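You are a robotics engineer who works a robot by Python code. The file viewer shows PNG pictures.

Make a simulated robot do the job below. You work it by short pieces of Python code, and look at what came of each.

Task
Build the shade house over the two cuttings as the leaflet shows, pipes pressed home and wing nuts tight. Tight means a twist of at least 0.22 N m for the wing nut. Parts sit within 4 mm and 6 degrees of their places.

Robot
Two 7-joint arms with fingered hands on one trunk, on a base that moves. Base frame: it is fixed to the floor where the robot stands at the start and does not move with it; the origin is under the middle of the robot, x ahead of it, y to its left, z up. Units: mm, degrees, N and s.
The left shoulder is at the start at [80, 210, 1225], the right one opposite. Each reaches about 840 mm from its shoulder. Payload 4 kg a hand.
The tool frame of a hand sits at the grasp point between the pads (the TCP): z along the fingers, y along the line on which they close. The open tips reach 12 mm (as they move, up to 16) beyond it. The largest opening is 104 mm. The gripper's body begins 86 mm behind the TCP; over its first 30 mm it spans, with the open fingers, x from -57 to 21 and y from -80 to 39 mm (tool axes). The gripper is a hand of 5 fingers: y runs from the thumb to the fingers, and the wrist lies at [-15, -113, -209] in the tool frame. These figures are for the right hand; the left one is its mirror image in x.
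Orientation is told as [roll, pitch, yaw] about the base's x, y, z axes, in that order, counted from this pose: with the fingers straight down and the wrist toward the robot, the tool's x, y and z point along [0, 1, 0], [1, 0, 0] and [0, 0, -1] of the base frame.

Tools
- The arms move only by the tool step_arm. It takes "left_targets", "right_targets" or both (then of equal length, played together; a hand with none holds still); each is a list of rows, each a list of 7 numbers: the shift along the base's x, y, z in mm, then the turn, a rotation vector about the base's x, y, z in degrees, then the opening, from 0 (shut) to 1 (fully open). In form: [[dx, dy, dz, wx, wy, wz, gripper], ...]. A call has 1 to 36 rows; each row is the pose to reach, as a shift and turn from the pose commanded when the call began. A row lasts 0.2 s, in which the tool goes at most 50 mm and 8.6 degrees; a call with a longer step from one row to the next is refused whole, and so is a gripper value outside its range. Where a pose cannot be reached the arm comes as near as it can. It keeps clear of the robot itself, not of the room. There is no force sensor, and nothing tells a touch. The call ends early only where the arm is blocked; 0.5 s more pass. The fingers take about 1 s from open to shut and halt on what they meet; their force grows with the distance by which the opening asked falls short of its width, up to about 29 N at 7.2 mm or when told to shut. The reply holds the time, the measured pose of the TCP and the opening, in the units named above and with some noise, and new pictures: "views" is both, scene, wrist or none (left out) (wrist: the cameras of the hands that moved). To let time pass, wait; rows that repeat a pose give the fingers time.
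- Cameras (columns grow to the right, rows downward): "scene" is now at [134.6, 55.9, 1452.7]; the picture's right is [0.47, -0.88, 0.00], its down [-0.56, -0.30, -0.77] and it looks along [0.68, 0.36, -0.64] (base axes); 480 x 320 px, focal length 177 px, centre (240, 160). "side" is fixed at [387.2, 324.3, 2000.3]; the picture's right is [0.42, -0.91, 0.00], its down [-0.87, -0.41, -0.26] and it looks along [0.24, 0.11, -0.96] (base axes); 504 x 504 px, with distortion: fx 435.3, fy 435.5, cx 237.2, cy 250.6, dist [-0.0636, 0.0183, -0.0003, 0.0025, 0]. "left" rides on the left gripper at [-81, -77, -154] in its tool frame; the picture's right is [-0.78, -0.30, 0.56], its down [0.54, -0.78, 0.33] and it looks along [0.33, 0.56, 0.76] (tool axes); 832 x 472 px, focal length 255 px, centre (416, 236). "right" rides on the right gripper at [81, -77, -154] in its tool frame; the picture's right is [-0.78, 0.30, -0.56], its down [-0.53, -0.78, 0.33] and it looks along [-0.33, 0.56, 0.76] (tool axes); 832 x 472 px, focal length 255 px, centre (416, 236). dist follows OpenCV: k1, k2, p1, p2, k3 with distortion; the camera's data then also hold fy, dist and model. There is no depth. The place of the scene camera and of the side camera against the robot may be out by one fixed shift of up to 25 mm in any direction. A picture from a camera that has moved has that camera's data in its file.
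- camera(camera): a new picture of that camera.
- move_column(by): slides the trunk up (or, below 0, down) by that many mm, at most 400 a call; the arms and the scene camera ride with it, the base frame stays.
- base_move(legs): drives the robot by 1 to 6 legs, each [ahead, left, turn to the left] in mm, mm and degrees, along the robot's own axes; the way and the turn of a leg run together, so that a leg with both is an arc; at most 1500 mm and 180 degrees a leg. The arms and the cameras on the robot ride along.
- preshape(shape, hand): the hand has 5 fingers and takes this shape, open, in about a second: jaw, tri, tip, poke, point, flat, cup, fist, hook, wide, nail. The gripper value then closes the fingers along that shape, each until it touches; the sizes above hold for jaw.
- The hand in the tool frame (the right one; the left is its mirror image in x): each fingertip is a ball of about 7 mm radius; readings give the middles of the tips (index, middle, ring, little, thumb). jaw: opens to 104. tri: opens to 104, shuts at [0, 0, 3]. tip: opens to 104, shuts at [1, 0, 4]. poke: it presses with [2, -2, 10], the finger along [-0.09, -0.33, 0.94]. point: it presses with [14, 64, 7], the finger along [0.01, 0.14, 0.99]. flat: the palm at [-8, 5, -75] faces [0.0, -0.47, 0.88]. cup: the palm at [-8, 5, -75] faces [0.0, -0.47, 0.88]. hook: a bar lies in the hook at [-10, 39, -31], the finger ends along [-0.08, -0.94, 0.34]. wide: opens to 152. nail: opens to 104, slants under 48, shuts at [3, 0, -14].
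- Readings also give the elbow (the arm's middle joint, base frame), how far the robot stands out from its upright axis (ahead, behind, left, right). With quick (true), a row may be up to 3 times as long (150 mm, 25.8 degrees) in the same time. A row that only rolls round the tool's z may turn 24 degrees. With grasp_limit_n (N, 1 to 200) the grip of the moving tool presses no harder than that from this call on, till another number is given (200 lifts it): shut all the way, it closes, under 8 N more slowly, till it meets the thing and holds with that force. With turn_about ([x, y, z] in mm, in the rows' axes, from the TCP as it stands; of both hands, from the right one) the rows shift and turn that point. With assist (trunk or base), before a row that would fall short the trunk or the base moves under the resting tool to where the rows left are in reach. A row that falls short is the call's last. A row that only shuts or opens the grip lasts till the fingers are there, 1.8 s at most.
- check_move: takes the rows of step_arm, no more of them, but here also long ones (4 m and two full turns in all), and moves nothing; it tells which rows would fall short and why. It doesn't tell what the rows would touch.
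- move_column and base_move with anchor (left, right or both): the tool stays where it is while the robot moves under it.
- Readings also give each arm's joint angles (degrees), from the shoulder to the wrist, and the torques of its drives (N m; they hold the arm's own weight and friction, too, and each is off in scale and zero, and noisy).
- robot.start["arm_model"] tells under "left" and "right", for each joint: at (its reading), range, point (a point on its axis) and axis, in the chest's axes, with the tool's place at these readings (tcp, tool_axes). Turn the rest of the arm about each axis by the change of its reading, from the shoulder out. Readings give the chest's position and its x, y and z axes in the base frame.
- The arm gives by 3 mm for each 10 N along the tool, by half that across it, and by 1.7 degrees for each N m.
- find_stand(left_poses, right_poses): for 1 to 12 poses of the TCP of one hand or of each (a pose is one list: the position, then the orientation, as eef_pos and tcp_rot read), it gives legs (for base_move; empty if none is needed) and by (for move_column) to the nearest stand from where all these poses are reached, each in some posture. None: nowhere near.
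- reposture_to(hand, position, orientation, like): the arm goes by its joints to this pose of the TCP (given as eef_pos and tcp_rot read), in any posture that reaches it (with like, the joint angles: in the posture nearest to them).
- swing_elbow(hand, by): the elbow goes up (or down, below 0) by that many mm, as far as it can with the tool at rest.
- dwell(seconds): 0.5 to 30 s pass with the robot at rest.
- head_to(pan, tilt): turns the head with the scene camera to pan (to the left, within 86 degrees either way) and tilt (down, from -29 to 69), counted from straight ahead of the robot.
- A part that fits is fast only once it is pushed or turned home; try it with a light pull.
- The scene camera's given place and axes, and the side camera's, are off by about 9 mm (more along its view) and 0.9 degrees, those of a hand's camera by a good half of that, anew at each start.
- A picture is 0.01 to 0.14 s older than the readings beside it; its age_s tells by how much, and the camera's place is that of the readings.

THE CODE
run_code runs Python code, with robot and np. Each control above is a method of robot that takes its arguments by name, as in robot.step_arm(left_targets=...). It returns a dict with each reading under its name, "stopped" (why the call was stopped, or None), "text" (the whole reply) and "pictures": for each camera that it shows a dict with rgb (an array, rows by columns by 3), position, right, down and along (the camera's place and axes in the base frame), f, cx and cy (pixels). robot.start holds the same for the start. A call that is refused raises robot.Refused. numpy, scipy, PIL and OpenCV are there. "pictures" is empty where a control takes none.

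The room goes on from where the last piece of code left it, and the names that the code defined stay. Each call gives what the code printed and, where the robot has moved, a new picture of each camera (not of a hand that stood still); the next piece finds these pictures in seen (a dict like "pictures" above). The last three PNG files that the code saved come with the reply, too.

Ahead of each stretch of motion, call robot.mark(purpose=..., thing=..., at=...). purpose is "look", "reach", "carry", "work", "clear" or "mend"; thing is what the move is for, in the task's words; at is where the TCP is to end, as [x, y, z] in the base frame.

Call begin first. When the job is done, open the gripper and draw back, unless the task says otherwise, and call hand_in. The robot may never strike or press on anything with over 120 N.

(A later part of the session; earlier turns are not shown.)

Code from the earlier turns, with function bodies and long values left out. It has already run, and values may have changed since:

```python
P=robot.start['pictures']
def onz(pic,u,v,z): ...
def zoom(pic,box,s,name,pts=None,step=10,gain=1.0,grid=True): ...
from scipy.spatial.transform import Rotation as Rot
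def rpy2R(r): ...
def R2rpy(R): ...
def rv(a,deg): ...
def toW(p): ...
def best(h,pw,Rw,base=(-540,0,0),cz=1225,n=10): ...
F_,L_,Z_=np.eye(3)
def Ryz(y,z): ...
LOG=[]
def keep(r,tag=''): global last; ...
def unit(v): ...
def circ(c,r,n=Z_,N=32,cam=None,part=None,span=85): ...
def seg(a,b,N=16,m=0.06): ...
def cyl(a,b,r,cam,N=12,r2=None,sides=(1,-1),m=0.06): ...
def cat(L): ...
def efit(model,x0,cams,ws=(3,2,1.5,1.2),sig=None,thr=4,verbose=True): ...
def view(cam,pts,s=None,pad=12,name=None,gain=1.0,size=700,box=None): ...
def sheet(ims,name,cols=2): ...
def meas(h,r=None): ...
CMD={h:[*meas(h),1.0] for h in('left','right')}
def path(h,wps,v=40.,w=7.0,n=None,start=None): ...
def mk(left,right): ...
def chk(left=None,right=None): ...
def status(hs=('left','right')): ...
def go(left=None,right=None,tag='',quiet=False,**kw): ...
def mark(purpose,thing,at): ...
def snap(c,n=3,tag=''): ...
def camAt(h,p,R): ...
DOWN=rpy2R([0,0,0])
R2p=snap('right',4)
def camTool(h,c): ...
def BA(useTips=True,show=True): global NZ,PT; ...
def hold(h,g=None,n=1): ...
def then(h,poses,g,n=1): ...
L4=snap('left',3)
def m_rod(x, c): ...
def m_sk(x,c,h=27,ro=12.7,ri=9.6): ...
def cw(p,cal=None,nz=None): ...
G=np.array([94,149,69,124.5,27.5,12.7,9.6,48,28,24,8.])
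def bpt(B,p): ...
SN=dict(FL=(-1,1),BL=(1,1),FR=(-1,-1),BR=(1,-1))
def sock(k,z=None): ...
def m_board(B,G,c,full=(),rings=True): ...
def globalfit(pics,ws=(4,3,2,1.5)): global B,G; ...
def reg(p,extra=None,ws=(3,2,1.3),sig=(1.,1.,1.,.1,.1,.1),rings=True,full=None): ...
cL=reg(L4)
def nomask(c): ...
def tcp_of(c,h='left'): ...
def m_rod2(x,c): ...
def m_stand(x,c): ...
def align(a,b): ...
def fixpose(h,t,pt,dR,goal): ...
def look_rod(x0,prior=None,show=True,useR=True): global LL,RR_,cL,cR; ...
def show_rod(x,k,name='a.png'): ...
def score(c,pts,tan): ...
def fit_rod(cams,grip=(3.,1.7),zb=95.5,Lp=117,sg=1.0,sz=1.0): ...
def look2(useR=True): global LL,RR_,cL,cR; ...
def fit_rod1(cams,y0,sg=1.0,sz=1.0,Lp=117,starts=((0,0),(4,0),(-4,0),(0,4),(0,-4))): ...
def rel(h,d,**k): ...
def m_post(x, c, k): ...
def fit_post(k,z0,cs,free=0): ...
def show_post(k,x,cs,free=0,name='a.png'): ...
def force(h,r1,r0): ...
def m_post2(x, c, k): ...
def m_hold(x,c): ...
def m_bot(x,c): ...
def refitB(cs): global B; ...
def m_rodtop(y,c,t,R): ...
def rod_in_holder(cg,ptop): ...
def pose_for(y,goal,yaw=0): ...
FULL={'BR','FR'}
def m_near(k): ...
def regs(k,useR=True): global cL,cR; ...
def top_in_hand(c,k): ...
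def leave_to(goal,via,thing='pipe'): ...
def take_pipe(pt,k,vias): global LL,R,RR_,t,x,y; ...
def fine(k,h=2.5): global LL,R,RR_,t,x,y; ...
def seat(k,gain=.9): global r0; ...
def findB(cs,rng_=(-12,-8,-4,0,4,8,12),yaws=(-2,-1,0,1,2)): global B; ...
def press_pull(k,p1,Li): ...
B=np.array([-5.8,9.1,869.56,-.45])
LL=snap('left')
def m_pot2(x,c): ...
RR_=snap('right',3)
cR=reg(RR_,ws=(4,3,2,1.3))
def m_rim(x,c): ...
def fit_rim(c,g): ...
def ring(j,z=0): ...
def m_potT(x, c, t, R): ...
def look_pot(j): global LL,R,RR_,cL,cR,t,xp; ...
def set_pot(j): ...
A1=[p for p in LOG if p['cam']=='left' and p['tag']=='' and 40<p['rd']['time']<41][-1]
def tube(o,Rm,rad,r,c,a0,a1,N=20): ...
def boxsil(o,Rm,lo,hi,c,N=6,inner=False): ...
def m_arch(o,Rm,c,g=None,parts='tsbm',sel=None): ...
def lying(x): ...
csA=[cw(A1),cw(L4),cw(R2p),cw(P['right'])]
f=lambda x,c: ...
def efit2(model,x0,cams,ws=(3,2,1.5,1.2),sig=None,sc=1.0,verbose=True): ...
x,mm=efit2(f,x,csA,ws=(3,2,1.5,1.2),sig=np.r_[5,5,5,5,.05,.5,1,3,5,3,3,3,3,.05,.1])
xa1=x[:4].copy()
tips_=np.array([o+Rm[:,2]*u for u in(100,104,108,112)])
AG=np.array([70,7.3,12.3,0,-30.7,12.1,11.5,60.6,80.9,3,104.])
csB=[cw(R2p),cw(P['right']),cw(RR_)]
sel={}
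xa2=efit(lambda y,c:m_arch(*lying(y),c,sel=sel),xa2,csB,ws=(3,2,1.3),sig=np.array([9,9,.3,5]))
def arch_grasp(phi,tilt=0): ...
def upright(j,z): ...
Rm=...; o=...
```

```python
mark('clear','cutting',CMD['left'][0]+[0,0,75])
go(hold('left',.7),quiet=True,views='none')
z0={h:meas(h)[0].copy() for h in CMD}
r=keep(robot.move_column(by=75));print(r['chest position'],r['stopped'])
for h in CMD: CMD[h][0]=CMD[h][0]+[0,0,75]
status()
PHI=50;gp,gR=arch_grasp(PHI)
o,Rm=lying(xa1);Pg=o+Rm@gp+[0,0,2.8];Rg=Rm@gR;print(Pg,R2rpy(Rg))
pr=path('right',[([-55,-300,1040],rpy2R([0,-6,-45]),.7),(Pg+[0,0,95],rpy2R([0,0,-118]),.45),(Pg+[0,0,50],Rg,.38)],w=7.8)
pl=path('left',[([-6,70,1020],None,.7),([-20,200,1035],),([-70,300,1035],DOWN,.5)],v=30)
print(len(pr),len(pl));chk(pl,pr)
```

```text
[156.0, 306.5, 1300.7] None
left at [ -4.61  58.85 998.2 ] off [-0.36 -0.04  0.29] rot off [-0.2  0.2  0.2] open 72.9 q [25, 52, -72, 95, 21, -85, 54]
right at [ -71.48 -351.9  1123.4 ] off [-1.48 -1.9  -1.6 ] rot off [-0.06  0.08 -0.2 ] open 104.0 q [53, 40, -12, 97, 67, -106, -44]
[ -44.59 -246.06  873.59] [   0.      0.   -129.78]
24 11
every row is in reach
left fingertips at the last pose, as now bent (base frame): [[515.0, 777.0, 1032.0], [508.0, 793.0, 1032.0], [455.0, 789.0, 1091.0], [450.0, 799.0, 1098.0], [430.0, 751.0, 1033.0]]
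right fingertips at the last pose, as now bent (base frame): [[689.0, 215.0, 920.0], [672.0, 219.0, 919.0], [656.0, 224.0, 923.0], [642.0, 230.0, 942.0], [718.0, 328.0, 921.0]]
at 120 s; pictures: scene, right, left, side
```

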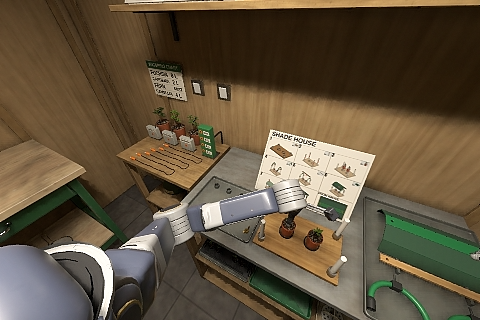

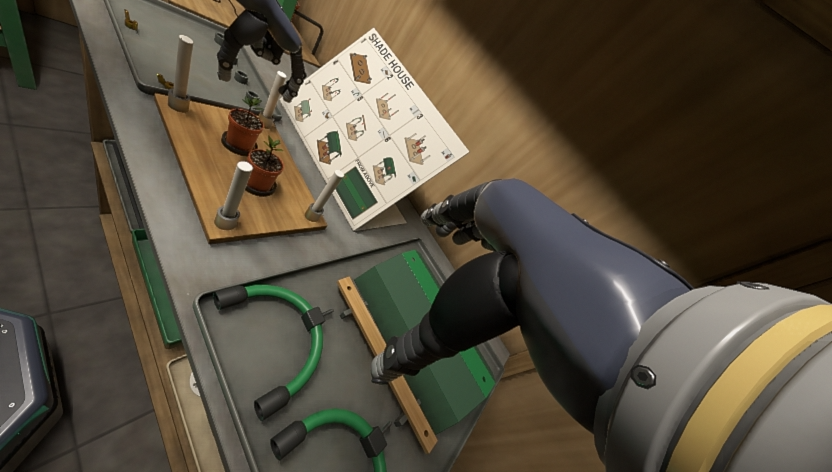

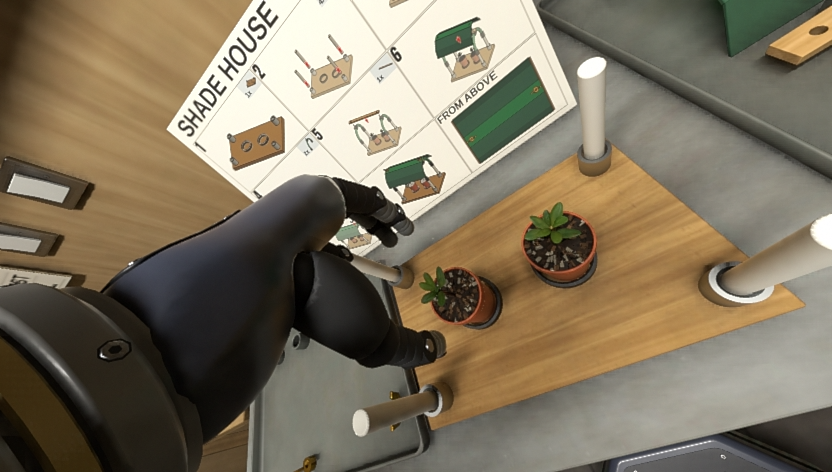

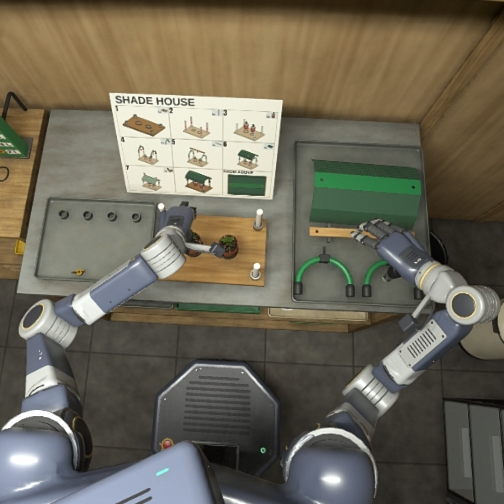

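```python
CMD['right'][0]=CMD['right'][0]+[-1.3,-1.2,-.8];CMD['left'][0]=CMD['left'][0]+[-.4,-.8,1.0]
mark('reach','arch',Pg)
r=keep(robot.preshape(shape='tri',hand='right'));print(r['right_fingertips'])
pr=path('right',[([-55,-300,1040],rpy2R([0,-6,-45]),.7),(Pg+[0,0,95],rpy2R([0,0,-118]),.45),(Pg+[0,0,50],Rg,.38)],w=7.8)
pl=path('left',[([-6,70,1020],None,.7),([-20,200,1035],),([-70,300,1035],DOWN,.5)],v=30)
r=go(pl,pr+pr[-1:],tag='above arch1');print(r['right_fingertips'],toW(r['right_elbow']))
RA=snap('right');cA=cw(RA);t,R=tcp_of(cA,'right')
sel={};xa=efit(lambda y,c:m_arch(*lying(y),c,sel=sel),xa1,[cA],ws=(5,3,2,1.3),sig=np.array([9,9,.3,5]))
o,Rm=lying(xa);print('tcp',t,'grasp point in tool',R.T@(o+Rm@gp-t))
view(cA,m_arch(o,Rm,cA)[0],size=1100,gain=1.4,name='a.png',pad=30)
```

```text
[[8.0, 58.0, 2.8], [-9.2, 59.6, 3.5], [-24.5, -7.0, -52.9], [-36.6, -9.4, -56.9], [-0.6, -58.7, 1.6]]
left at [ -70.   300.  1037.1] off [ 0.  -0.   2.1] rot off [-0.3  0.1  0. ] open 51.8 q [74, 47, -70, 112, 40, -84, 17]
right at [ -46.66 -246.86  923.6 ] off [-2.07 -0.79  0.01] rot off [-0.01  0.14  0.38] open 38.5 q [-31, 50, 50, 58, -70, -111, 112]
[[9.6, 26.4, 3.6], [-9.3, 26.7, 4.1], [-25.1, -6.5, -54.4], [-35.4, -8.0, -62.3], [-0.3, -28.1, 2.7]] [-280.06  -90.17 1097.1 ]
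fit [ -88.13 -300.75  869.03    0.33] med px 0.37 n=117
tcp [ -46.41 -247.6   924.51] grasp point in tool [ 2.03 -2.74 55.46]
at 127 s; pictures: scene, right, left, side, a.png
```

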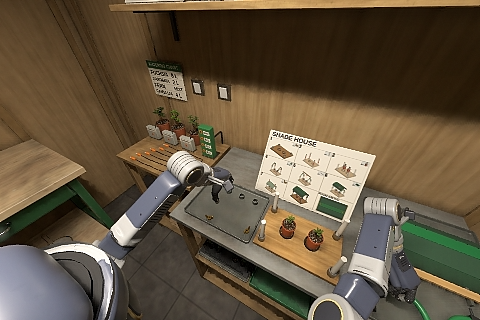

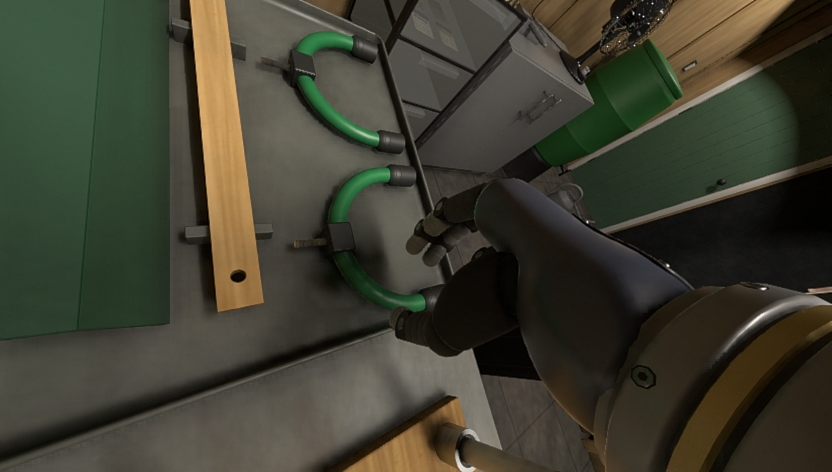

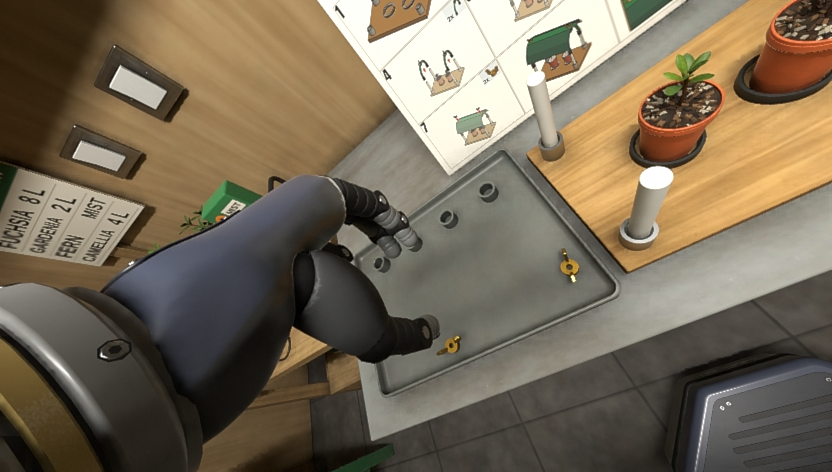

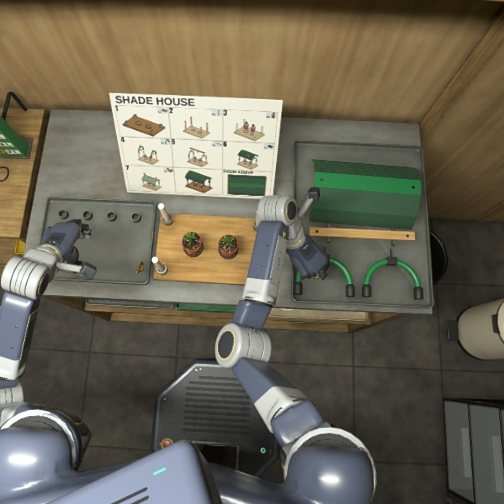

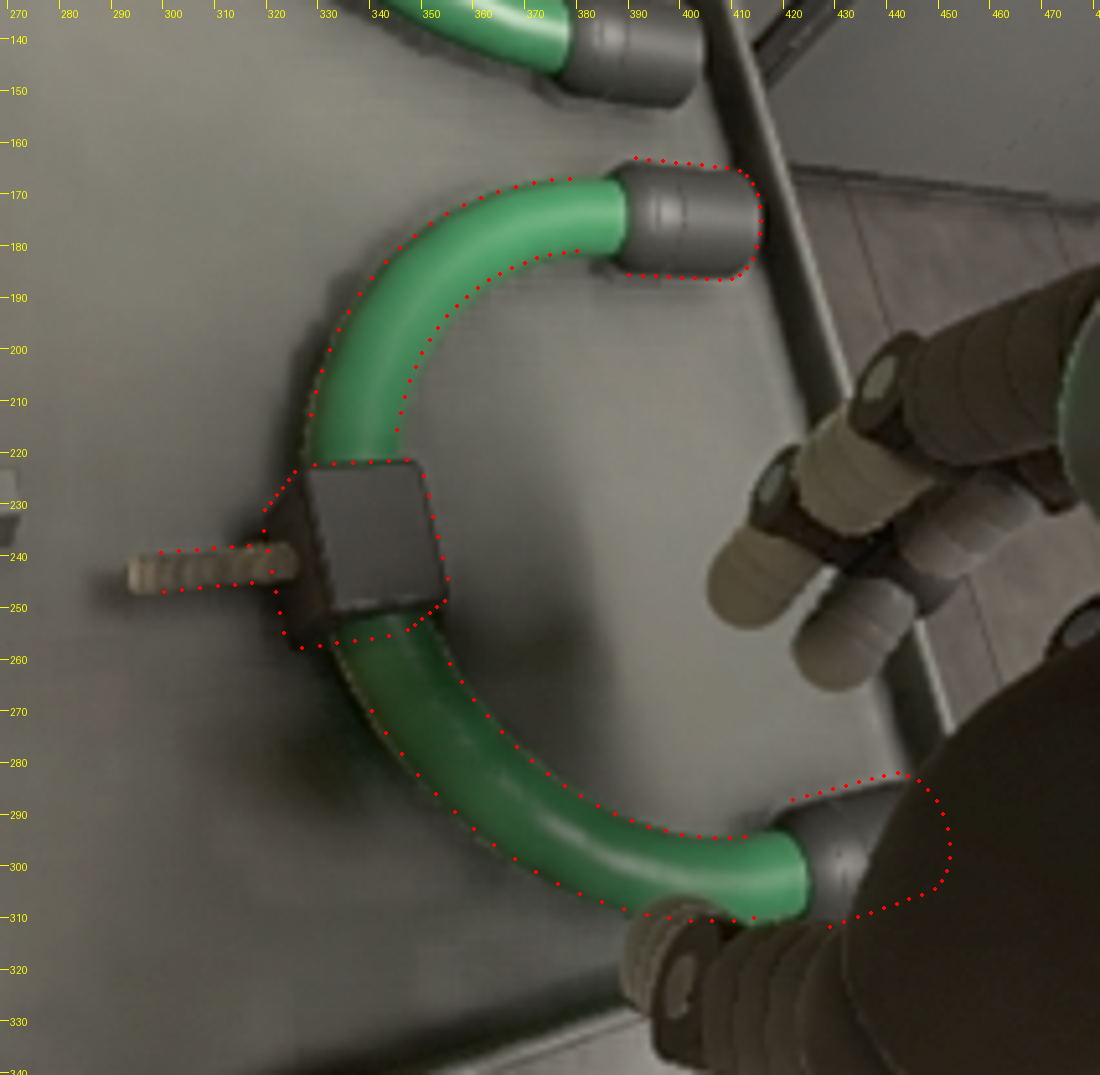

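```python
p1=CMD['right'][0]+R@[2.3,-2.0,51.0];print(p1)
pr=path('right',[(p1+[0,0,22],None,.33),(p1,None,.27)],v=18)
r=go(None,then('right',pr+pr[-1:],0.,1),grasp_limit_n=8,tag='grip arch1');print(r['time'],r['right_fingertips'],r['right_joint torques'])
RA=snap('right');cA=cw(RA);t,R=tcp_of(cA,'right')
def pose6(x,o,Rm): return o+x[:3],Rot.from_rotvec(np.radians(x[3:6])).as_matrix()@Rm
def fit_arch(o,Rm,cs,ws=(4,3,2,1.3),sig=(4,4,4,4,4,4),parts='tsbm',pivot=None):
    sel={};pv=o if pivot is None else pivot
    def ps(x):
        Q=Rot.from_rotvec(np.radians(x[3:6])).as_matrix();return pv+Q@(o-pv)+x[:3],Q@Rm
    x=efit(lambda x,c:m_arch(*ps(x),c,sel=sel,parts=parts),np.zeros(6),cs,ws=ws,sig=np.array(sig,float)/3);return ps(x)
o,Rm=lying(xa);o,Rm=fit_arch(o,Rm,[cA],sig=(3,3,1.5,1.5,1.5,4));print('tcp',t,'grasp point in tool',R.T@(o+Rm@gp-t));AH=(R.T@(o-t),R.T@Rm)
view(cA,m_arch(o,Rm,cA)[0],size=1000,gain=1.5,name='a.png',pad=30)
```

```text
[ -41.86 -246.07  872.57]
right at [ -43.41 -246.57  872.7 ] off [-1.55 -0.5   0.13] rot off [-0.01  0.14  0.38] open 11.5 q [-29, 48, 53, 50, -69, -104, 118]
129.6 [[8.2, 12.2, 4.4], [-8.7, 11.5, 3.7], [-25.2, -7.4, -60.7], [-35.7, -7.7, -66.6], [0.3, -14.5, 3.0]] [0.09, 12.93, -2.95, 4.07, -0.58, -0.42, -0.17]
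fit [-1.68 -1.72 -5.88 -0.5   1.28  0.34] med px 0.26 n=108
tcp [ -43.09 -248.22  872.48] grasp point in tool [-1.72  1.56 10.81]
at 130 s; pictures: scene, right, side, a.png
```

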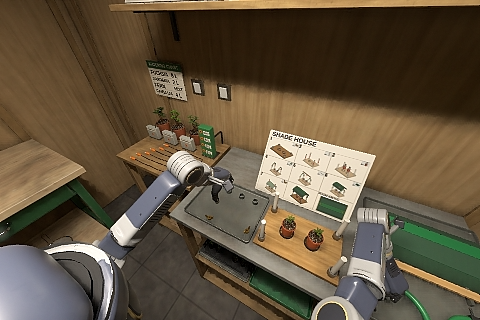

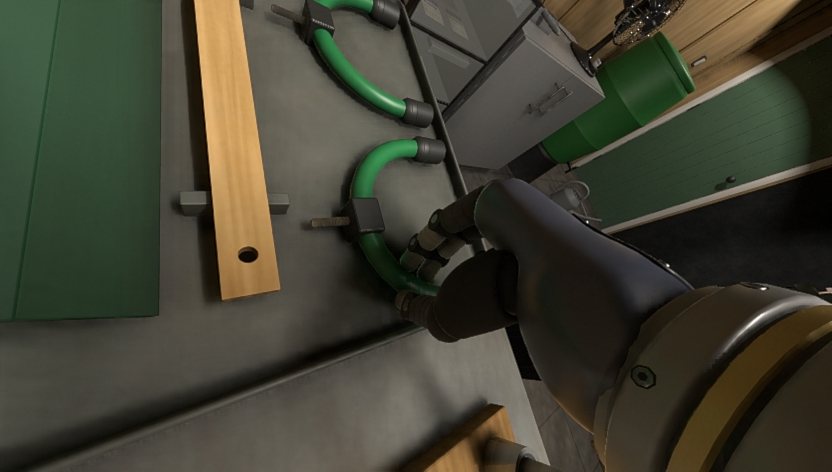

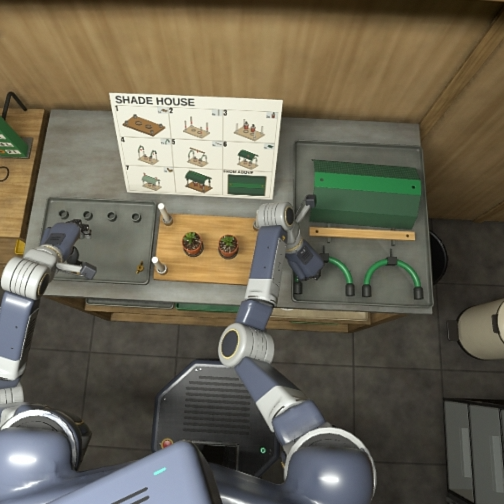

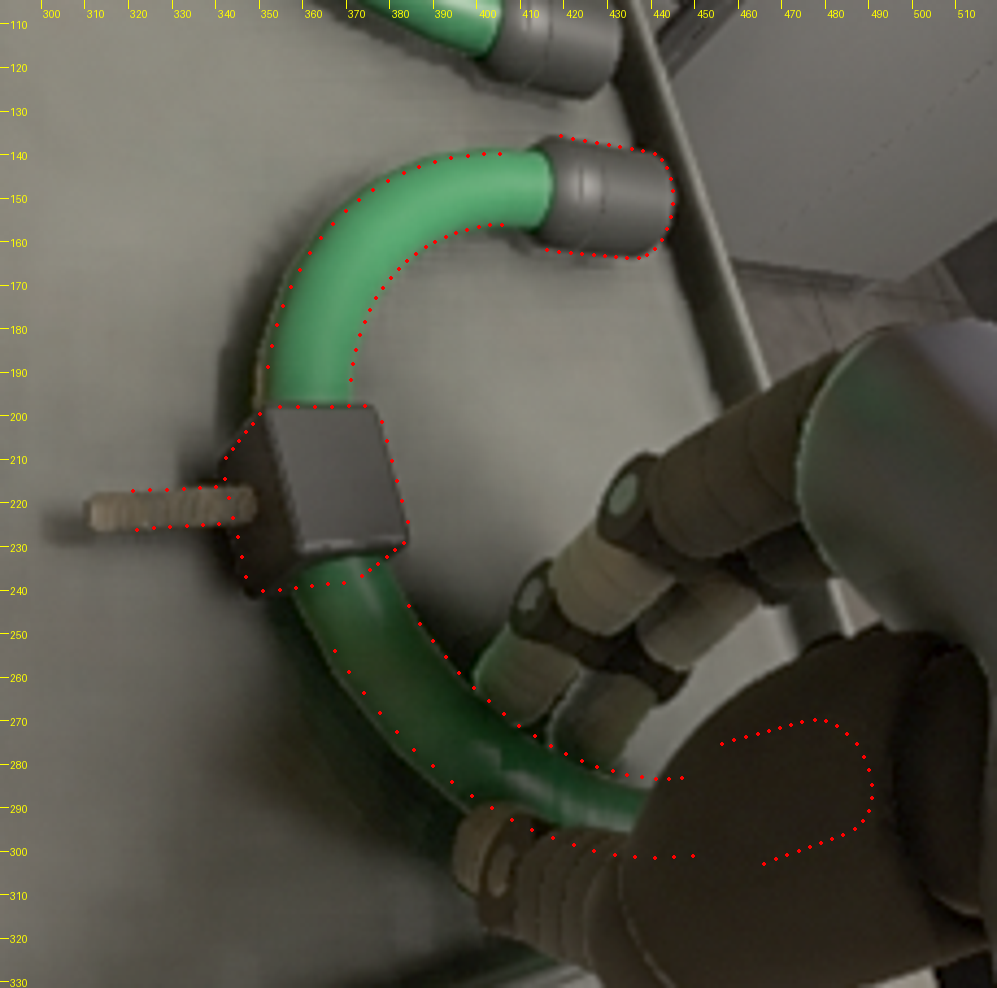

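```python
o,Rm=lying(np.r_[xa[:2],870.3,xa[3]]);o,Rm=fit_arch(o,Rm,[cA],sig=(3,3,.05,.05,.05,4));print('grasp point in tool',R.T@(o+Rm@gp-t));AH=(R.T@(o-t),R.T@Rm)
HS=np.array([[0,15,2,11],[0,-15,2,11],[0,30,-25,14],[-5,42,-52,20],[-38,35,-62,21],[-30,-7,-62,14],[0,-28,-28,14],[0,-40,-60,22],[-17,-3,-92,40],[-15,-45,-125,38],[-15,-80,-165,40],[-15,-113,-209,58],[81,-77,-154,28],[40,-80,-165,16]],float)
def hand_sph(h,p,R,g=0.1):
    S=HS.copy();op=52*g
    S[0,1]=7+op;S[1,1]=-7-op;S[2,1]+=op*.6;S[6,1]-=op*.7;S[3,1]+=op*.25;S[7,1]-=op*.2
    if h=='left': S[:,0]*=-1
    return np.c_[S[:,:3]@R.T+p,S[:,3]]
def arch_sph(o,Rm):
    t=np.radians(np.arange(-90,91,10));L=[[70*np.sin(a),0,70*np.cos(a),8] for a in t]+[[s*70,0,u,12.5] for s in(1,-1) for u in(-5,-18.5)]+[[0,0,71,15],[0,0,92,4],[0,0,101,4]]
    L=np.array(L);return np.c_[L[:,:3]@Rm.T+o,L[:,3]]
def dseg(P_,a,b):
    a=np.array(a,float);b=np.array(b,float);s=np.clip(((P_-a)@(b-a))/((b-a)@(b-a)),0,1);return np.linalg.norm(P_-a-np.outer(s,b-a),axis=1)
def dbox(P_,lo,hi): return np.linalg.norm(np.maximum(np.maximum(np.array(lo)-P_,P_-np.array(hi)),0),axis=1)
OBS={}
def base_obs():
    for k in SN: OBS['pipe'+k]=lambda P_,k=k:dseg(P_,sock(k,0),sock(k,114))-8
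    for j in(1,-1): OBS['pot%d'%j]=lambda P_,j=j:dseg(P_,ring(j,10),ring(j,78))-28
base_obs()
OBS['bench']=lambda P_:dbox(P_,[-150,-600,0],[450,540,857])
ln=unit([149,0,261]);nn=np.array([-ln[2],0,ln[0]])
OBS['leaflet']=lambda P_:dbox(np.c_[(P_-[153,0,856])@nn,P_[:,1],(P_-[153,0,856])@ln],[-50,-157,0],[0,264,301])
OBS['roof']=lambda P_:np.minimum(dbox(P_,[90,-555,0],[280,-258,895]),dbox(P_,[130,-555,0],[240,-258,931]))
OBS['ridge']=lambda P_:dbox(P_,[42,-548,0],[67,-258,881])
def clear(sphs,skip=()):
    out={}
    for i,S in enumerate(sphs):
        for k,f in OBS.items():
            if k in skip: continue
            d=f(S[:,:3])-S[:,3];j=d.argmin()
            if k not in out or d[j]<out[k][0]: out[k]=(round(float(d[j])),i,int(j))
    print({k:v for k,v in sorted(out.items(),key=lambda kv:kv[1][0]) if v[0]<60})
def slerp(Ra,Rb,f): return Rot.from_rotvec(f*Rot.from_matrix(Rb@Ra.T).as_rotvec()).as_matrix()@Ra
def hand_for_arch(o,Rm):
    R=Rm@AH[1].T;return o-R@AH[0],R
def carry_arch(j,gap=12):
    p0,R0_,_=CMD['right'];pf,Rf=hand_for_arch(*upright(j,989.5+30.7+gap))
    w=[(p0+[0,0,35],),(p0*[1,.6,0]+[0,-250*.4,1000],slerp(R0_,Rf,.25)),([-58,-215,1088],slerp(R0_,Rf,.75))]
    if j==1: w+=[([-60,-90,1098],Rf),(pf+[0,-25,18],)]
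    else: w+=[(pf+[0,-25,16],Rf)]
    return path('right',w+[(pf,Rf)],v=38,w=7.5)
pr=carry_arch(1);print(len(pr),pr[-1][0],R2rpy(pr[-1][1]))
clear([hand_sph('right',p,R) for p,R,g in pr[2:]]);clear([arch_sph(p+R@AH[0],R@AH[1]) for p,R,g in pr[2:]])
r=chk(None,pr)
```

```text
fit [ 3.98  2.94 -0.    0.    0.   -0.3 ] med px 0.44 n=113
grasp point in tool [ 0.44 -5.62  2.16]
29 [ -54.41  131.86 1073.29] [89.69 39.54 -0.72]
{'pipeFR': (37, 19, 4), 'pot1': (40, 26, 4), 'pipeFL': (49, 26, 4)}
{'pipeFL': (10, 26, 20), 'pipeBL': (10, 26, 22), 'pipeBR': (32, 17, 22), 'pipeFR': (34, 17, 20), 'ridge': (58, 0, 25)}
every row is in reach
right fingertips at the last pose, as now bent (base frame): [[560.0, 629.0, 1072.0], [550.0, 624.0, 1059.0], [551.0, 556.0, 1059.0], [546.0, 547.0, 1051.0], [536.0, 618.0, 1083.0]]
at 130 s; pictures: scene, side
```

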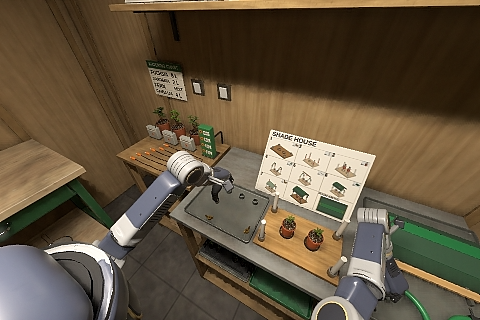

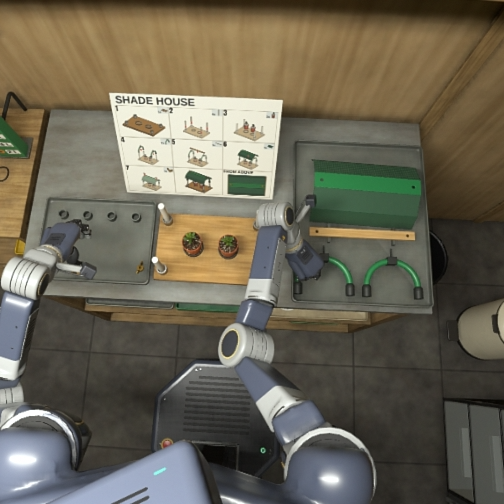

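```python
ft=np.array(last['right_fingertips'])@R.T+t
balls=np.concatenate([circ(f,7,cA['position']-f,N=16)[0] for f in ft[[0,1,4]]])
ims=[]
for d in([0,-1,3],[-1,-1,7.5]):
    o2=t+R@d-Rm@gp;ims.append(view(cA,np.r_[balls,m_arch(o2,Rm,cA)[0]],gain=1.9,size=800,box=(300,125,480,330)))
sheet(ims,'a.png')
print(tcp_of(cA,'right')[0],meas('right')[0])
# the ridge's hole, seen from two heights by this camera
Rh=[p for p in LOG if p['cam']=='right' and p['tag']==''][-2]
sheet([zoom(Rh,(205,255,275,320),7,None),zoom(RA,(205,235,290,305),7,None)],'b.png')
```

```text
[ -43.09 -248.22  872.48] [ -43.41 -246.57  872.7 ]
at 130 s; pictures: a.png, b.png
```

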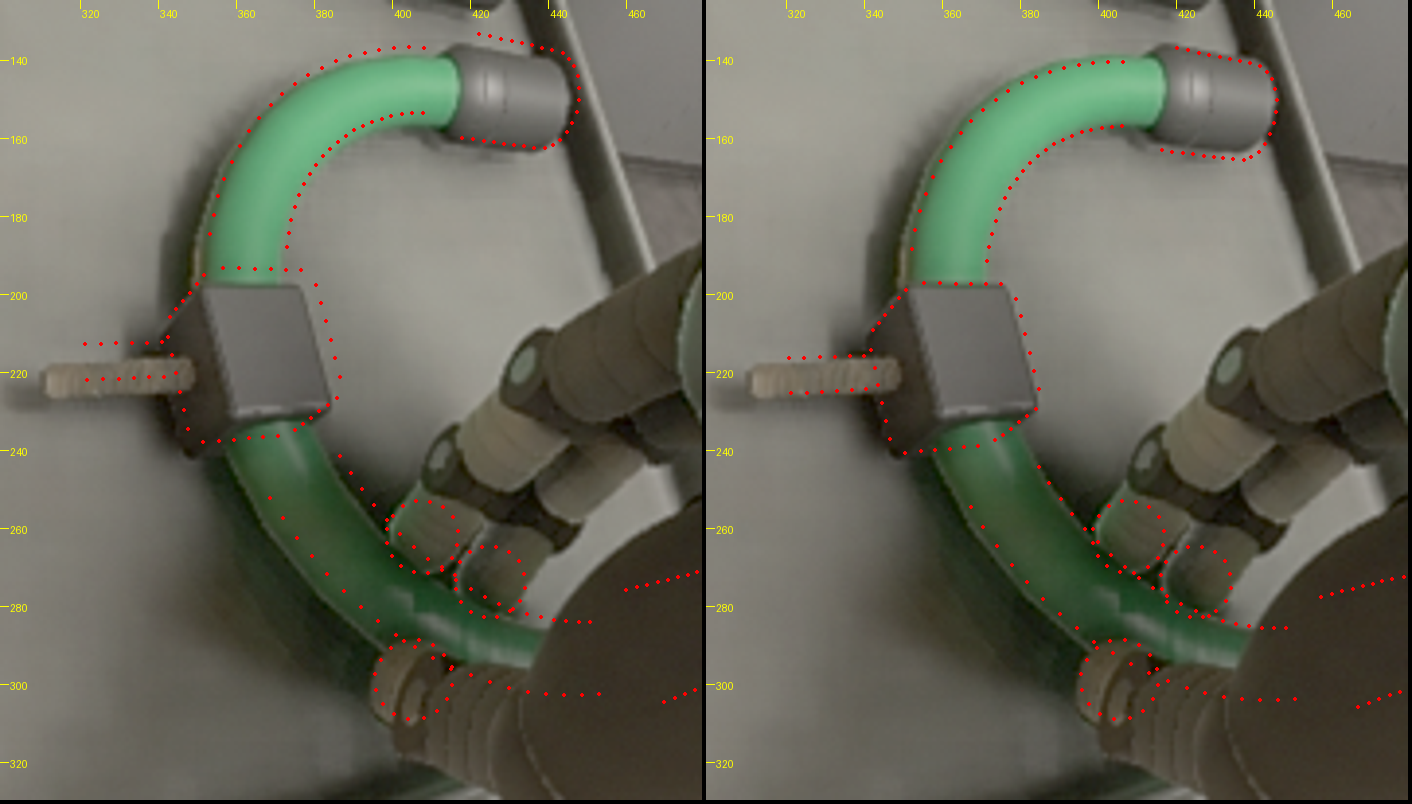

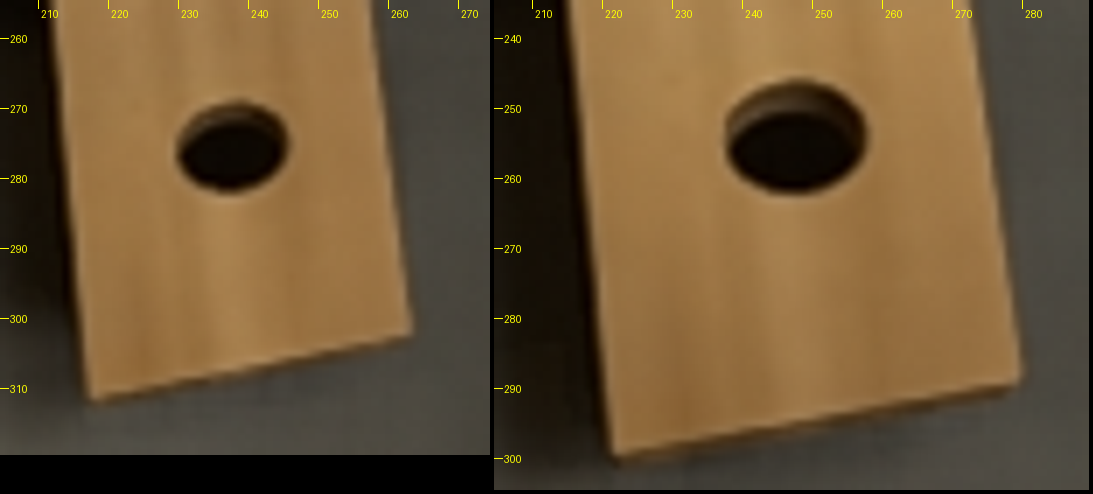

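```python
p1=CMD['right'][0]+[.8,.8,-3.0]
r=go(None,[(CMD['right'][0],CMD['right'][1],.17),(p1,CMD['right'][1],.17),(p1,CMD['right'][1],.17),(p1,CMD['right'][1],0.)],grasp_limit_n=8,tag='grip arch1');print(r['time'],r['right_fingertips'],r['right_joint torques'])
RA=snap('right');cA=cw(RA);t,R=tcp_of(cA,'right')
o=t+R@[-.5,-1.5,4.5]-Rm@gp;o,Rm=fit_arch(o,Rm,[cA],sig=(3,3,3,.05,.05,4));print('grasp point in tool',R.T@(o+Rm@gp-t));AH=(R.T@(o-t),R.T@Rm)
ft=np.array(last['right_fingertips'])@R.T+t
balls=np.concatenate([circ(f,7,cA['position']-f,N=16)[0] for f in ft[[0,1,4]]])
view(cA,np.r_[balls,m_arch(o,Rm,cA)[0]],gain=1.9,size=900,box=(300,125,480,330),name='a.png')
```

```text
right at [ -42.77 -246.07  870.1 ] off [-1.72 -0.8   0.53] rot off [-0.01  0.14  0.38] open 12.9 q [-29, 48, 53, 49, -68, -104, 119]
131.8 [[8.9, 13.3, 3.1], [-7.6, 13.0, 4.2], [-23.8, -6.7, -59.9], [-35.2, -8.3, -66.0], [0.1, -14.3, 2.7]] [-0.22, 13.55, -2.83, 4.47, -0.72, -0.35, -0.2]
fit [ 1.77 -0.41  2.1   0.   -0.    0.59] med px 0.41 n=118
grasp point in tool [ 0.41 -2.3   2.4 ]
at 132 s; pictures: scene, side, a.png
```

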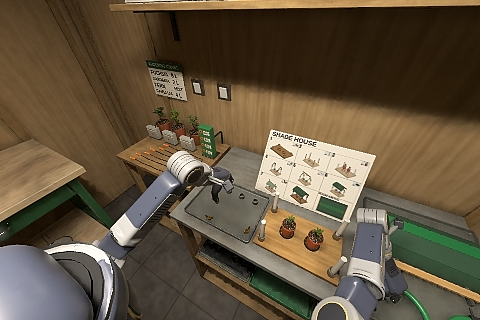

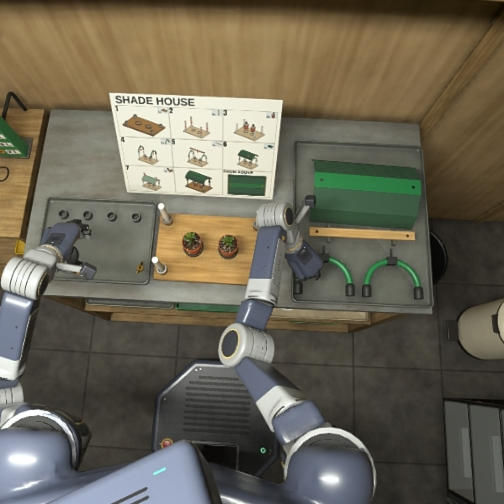

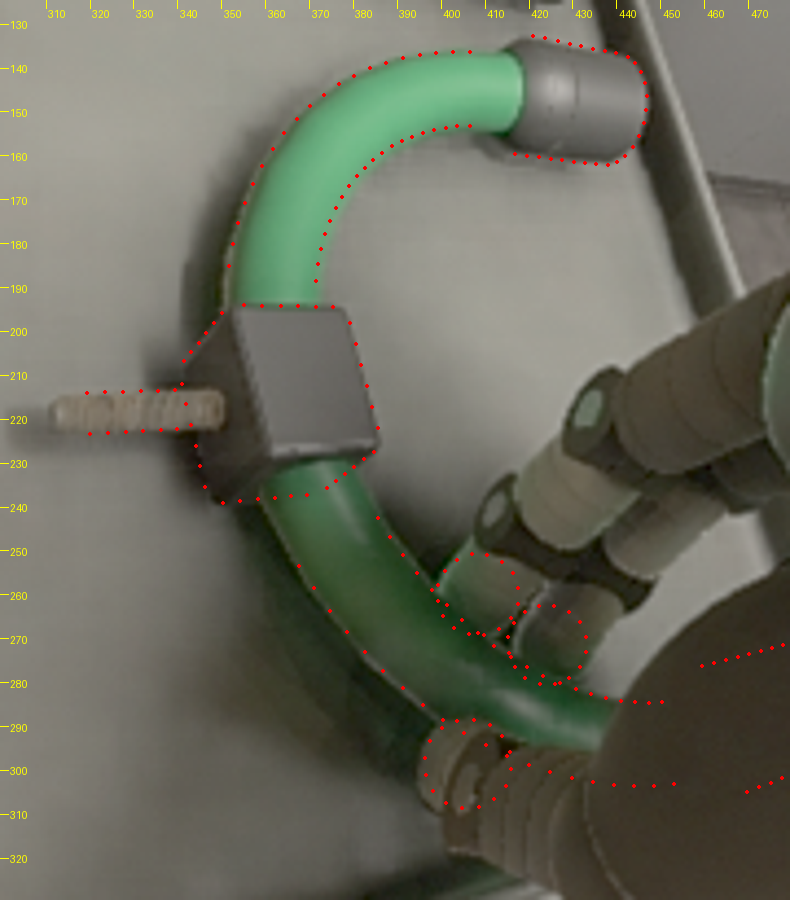

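```python
mark('carry','arch',hand_for_arch(*upright(1,996))[0])
r=go(None,rel('right',[0,0,40],v=14),tag='lift arch1');print(r['right_fingertips'])
def arch_in_hand(c,h='right',**k):
    global AH
    t,R=tcp_of(c,h);o,Rm=t+R@AH[0],R@AH[1];o,Rm=fit_arch(o,Rm,[c],pivot=o+Rm@gp,**k)
    d=np.degrees(Rot.from_matrix((R.T@Rm)@AH[1].T).as_rotvec());AH=(R.T@(o-t),R.T@Rm);print('turned in the hand by',d,'grasp point',R.T@(o+Rm@gp-t));return o,Rm
RA=snap('right');cA=cw(RA);o,Rm=arch_in_hand(cA,sig=(.5,.5,.5,5,5,5),ws=(5,3,2,1.3))
view(cA,m_arch(o,Rm,cA)[0],gain=1.7,size=800,box=(300,115,480,330),name='a.png')
```

```text
right at [ -42.25 -245.86  909.5 ] off [-1.19 -0.58 -0.07] rot off [-0.01  0.14 -0.12] open 12.5 q [-30, 50, 51, 55, -70, -109, 115]
[[8.9, 13.3, 3.1], [-7.6, 13.0, 4.2], [-26.1, -5.3, -64.9], [-37.2, -5.5, -69.5], [0.1, -14.3, 2.7]]
fit [-0.7  -0.2   0.03  3.12  0.87 -0.39] med px 0.28 n=122
turned in the hand by [ 1.84 -2.67  0.38] grasp point [ 0.   -1.7   2.37]
at 133 s; pictures: scene, right, side, a.png
```

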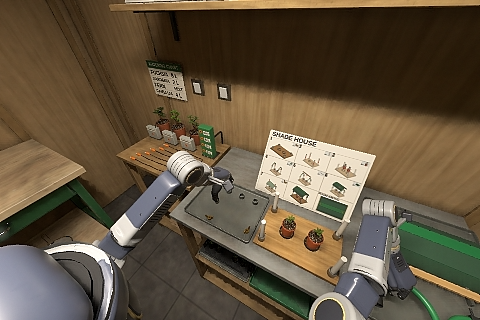

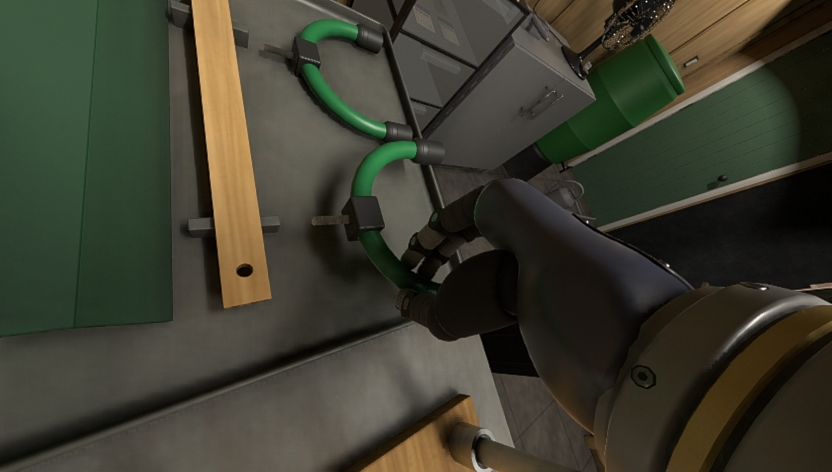

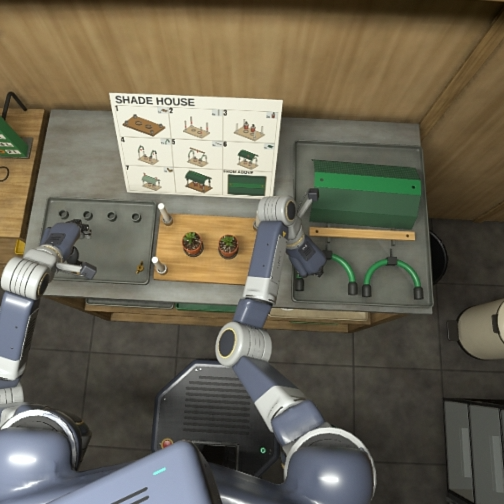

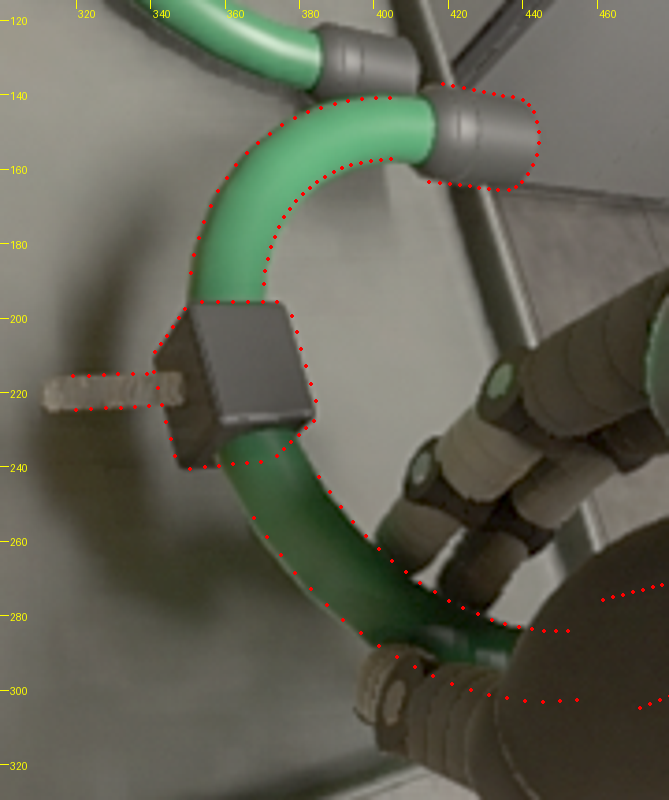

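```python
def carry_arch(j,gap=16):
    p0,R0_,_=CMD['right'];pf,Rf=hand_for_arch(*upright(j,989.5+30.7+gap))
    w=[(p0*[1,.6,0]+[0,-250*.4,1005],slerp(R0_,Rf,.25)),([-58,-215,1093],slerp(R0_,Rf,.75))]
    if j==1: w+=[([-60,-90,1102],Rf),(pf+[0,-25,18],)]
    else: w+=[(pf+[0,-25,16],Rf)]
    return path('right',w+[(pf,Rf)],v=38,w=7.5)
pr=carry_arch(1);clear([arch_sph(p+R@AH[0],R@AH[1]) for p,R,g in pr[2:]])
r=go(None,pr+pr[-1:]*3,tag='arch over L');print(r['right_fingertips'],toW(r['right_elbow']))
def m_pipes(ks,top=True):
    def f(c):
        E=[]
        for k in ks:
            E+=[cyl(sock(k,34),sock(k,100),8,c,N=10)]
            if top: E+=[circ(sock(k,120),7.9,N=10,cam=c,part='near')]
        return cat(E)
    return f
RINGS=False
def look_both(ks,**k):
    global LL,RR_,cL,cR
    LL=snap('left');RR_=snap('right')
    cL=reg(LL,m_pipes(ks,**k),ws=(4,3,2,1.3),rings=False,sig=(1.5,1.5,1.5,.15,.15,.15));cR=reg(RR_,m_pipes(ks,**k),ws=(4,3,2,1.3),rings=False,sig=(1.5,1.5,1.5,.15,.15,.15))
look_both(['FL','BL'])
t,R=tcp_of(cR,'right');o,Rm=t+R@AH[0],R@AH[1]
sheet([view(c,np.r_[m_arch(o,Rm,c)[0],m_pipes(['FL','BL'])(c)[0],m_board(B,G,c,FULL,False)[0]],gain=1.3,size=1100,box=b) for c,b in((cL,(440,0,832,290)),(cR,(200,60,560,400)))],'a.png',cols=1)
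```

```text
{'pipeFL': (14, 24, 20), 'pipeBL': (14, 24, 22), 'pipeBR': (33, 15, 22), 'pipeFR': (36, 15, 20)}
right at [ -56.99  132.21 1078.3 ] off [ 0.3   0.58 -1.78] rot off [-0.13 -0.24  0.04] open 12.6 q [-68, 92, 128, 98, -12, -75, -1]
[[9.5, 13.5, 3.9], [-9.1, 14.0, 5.1], [-25.6, -4.9, -65.7], [-36.4, -5.0, -69.7], [-0.2, -14.0, 1.4]] [-366.11   66.06 1321.  ]
reg left [ 1.48  2.1   0.74  0.23  0.03 -0.31] n 156 med 0.20
reg right [-3.32  1.77 -0.67 -0.03 -0.01  0.02] n 72 med 0.20
at 140 s; pictures: scene, right, side, a.png
```

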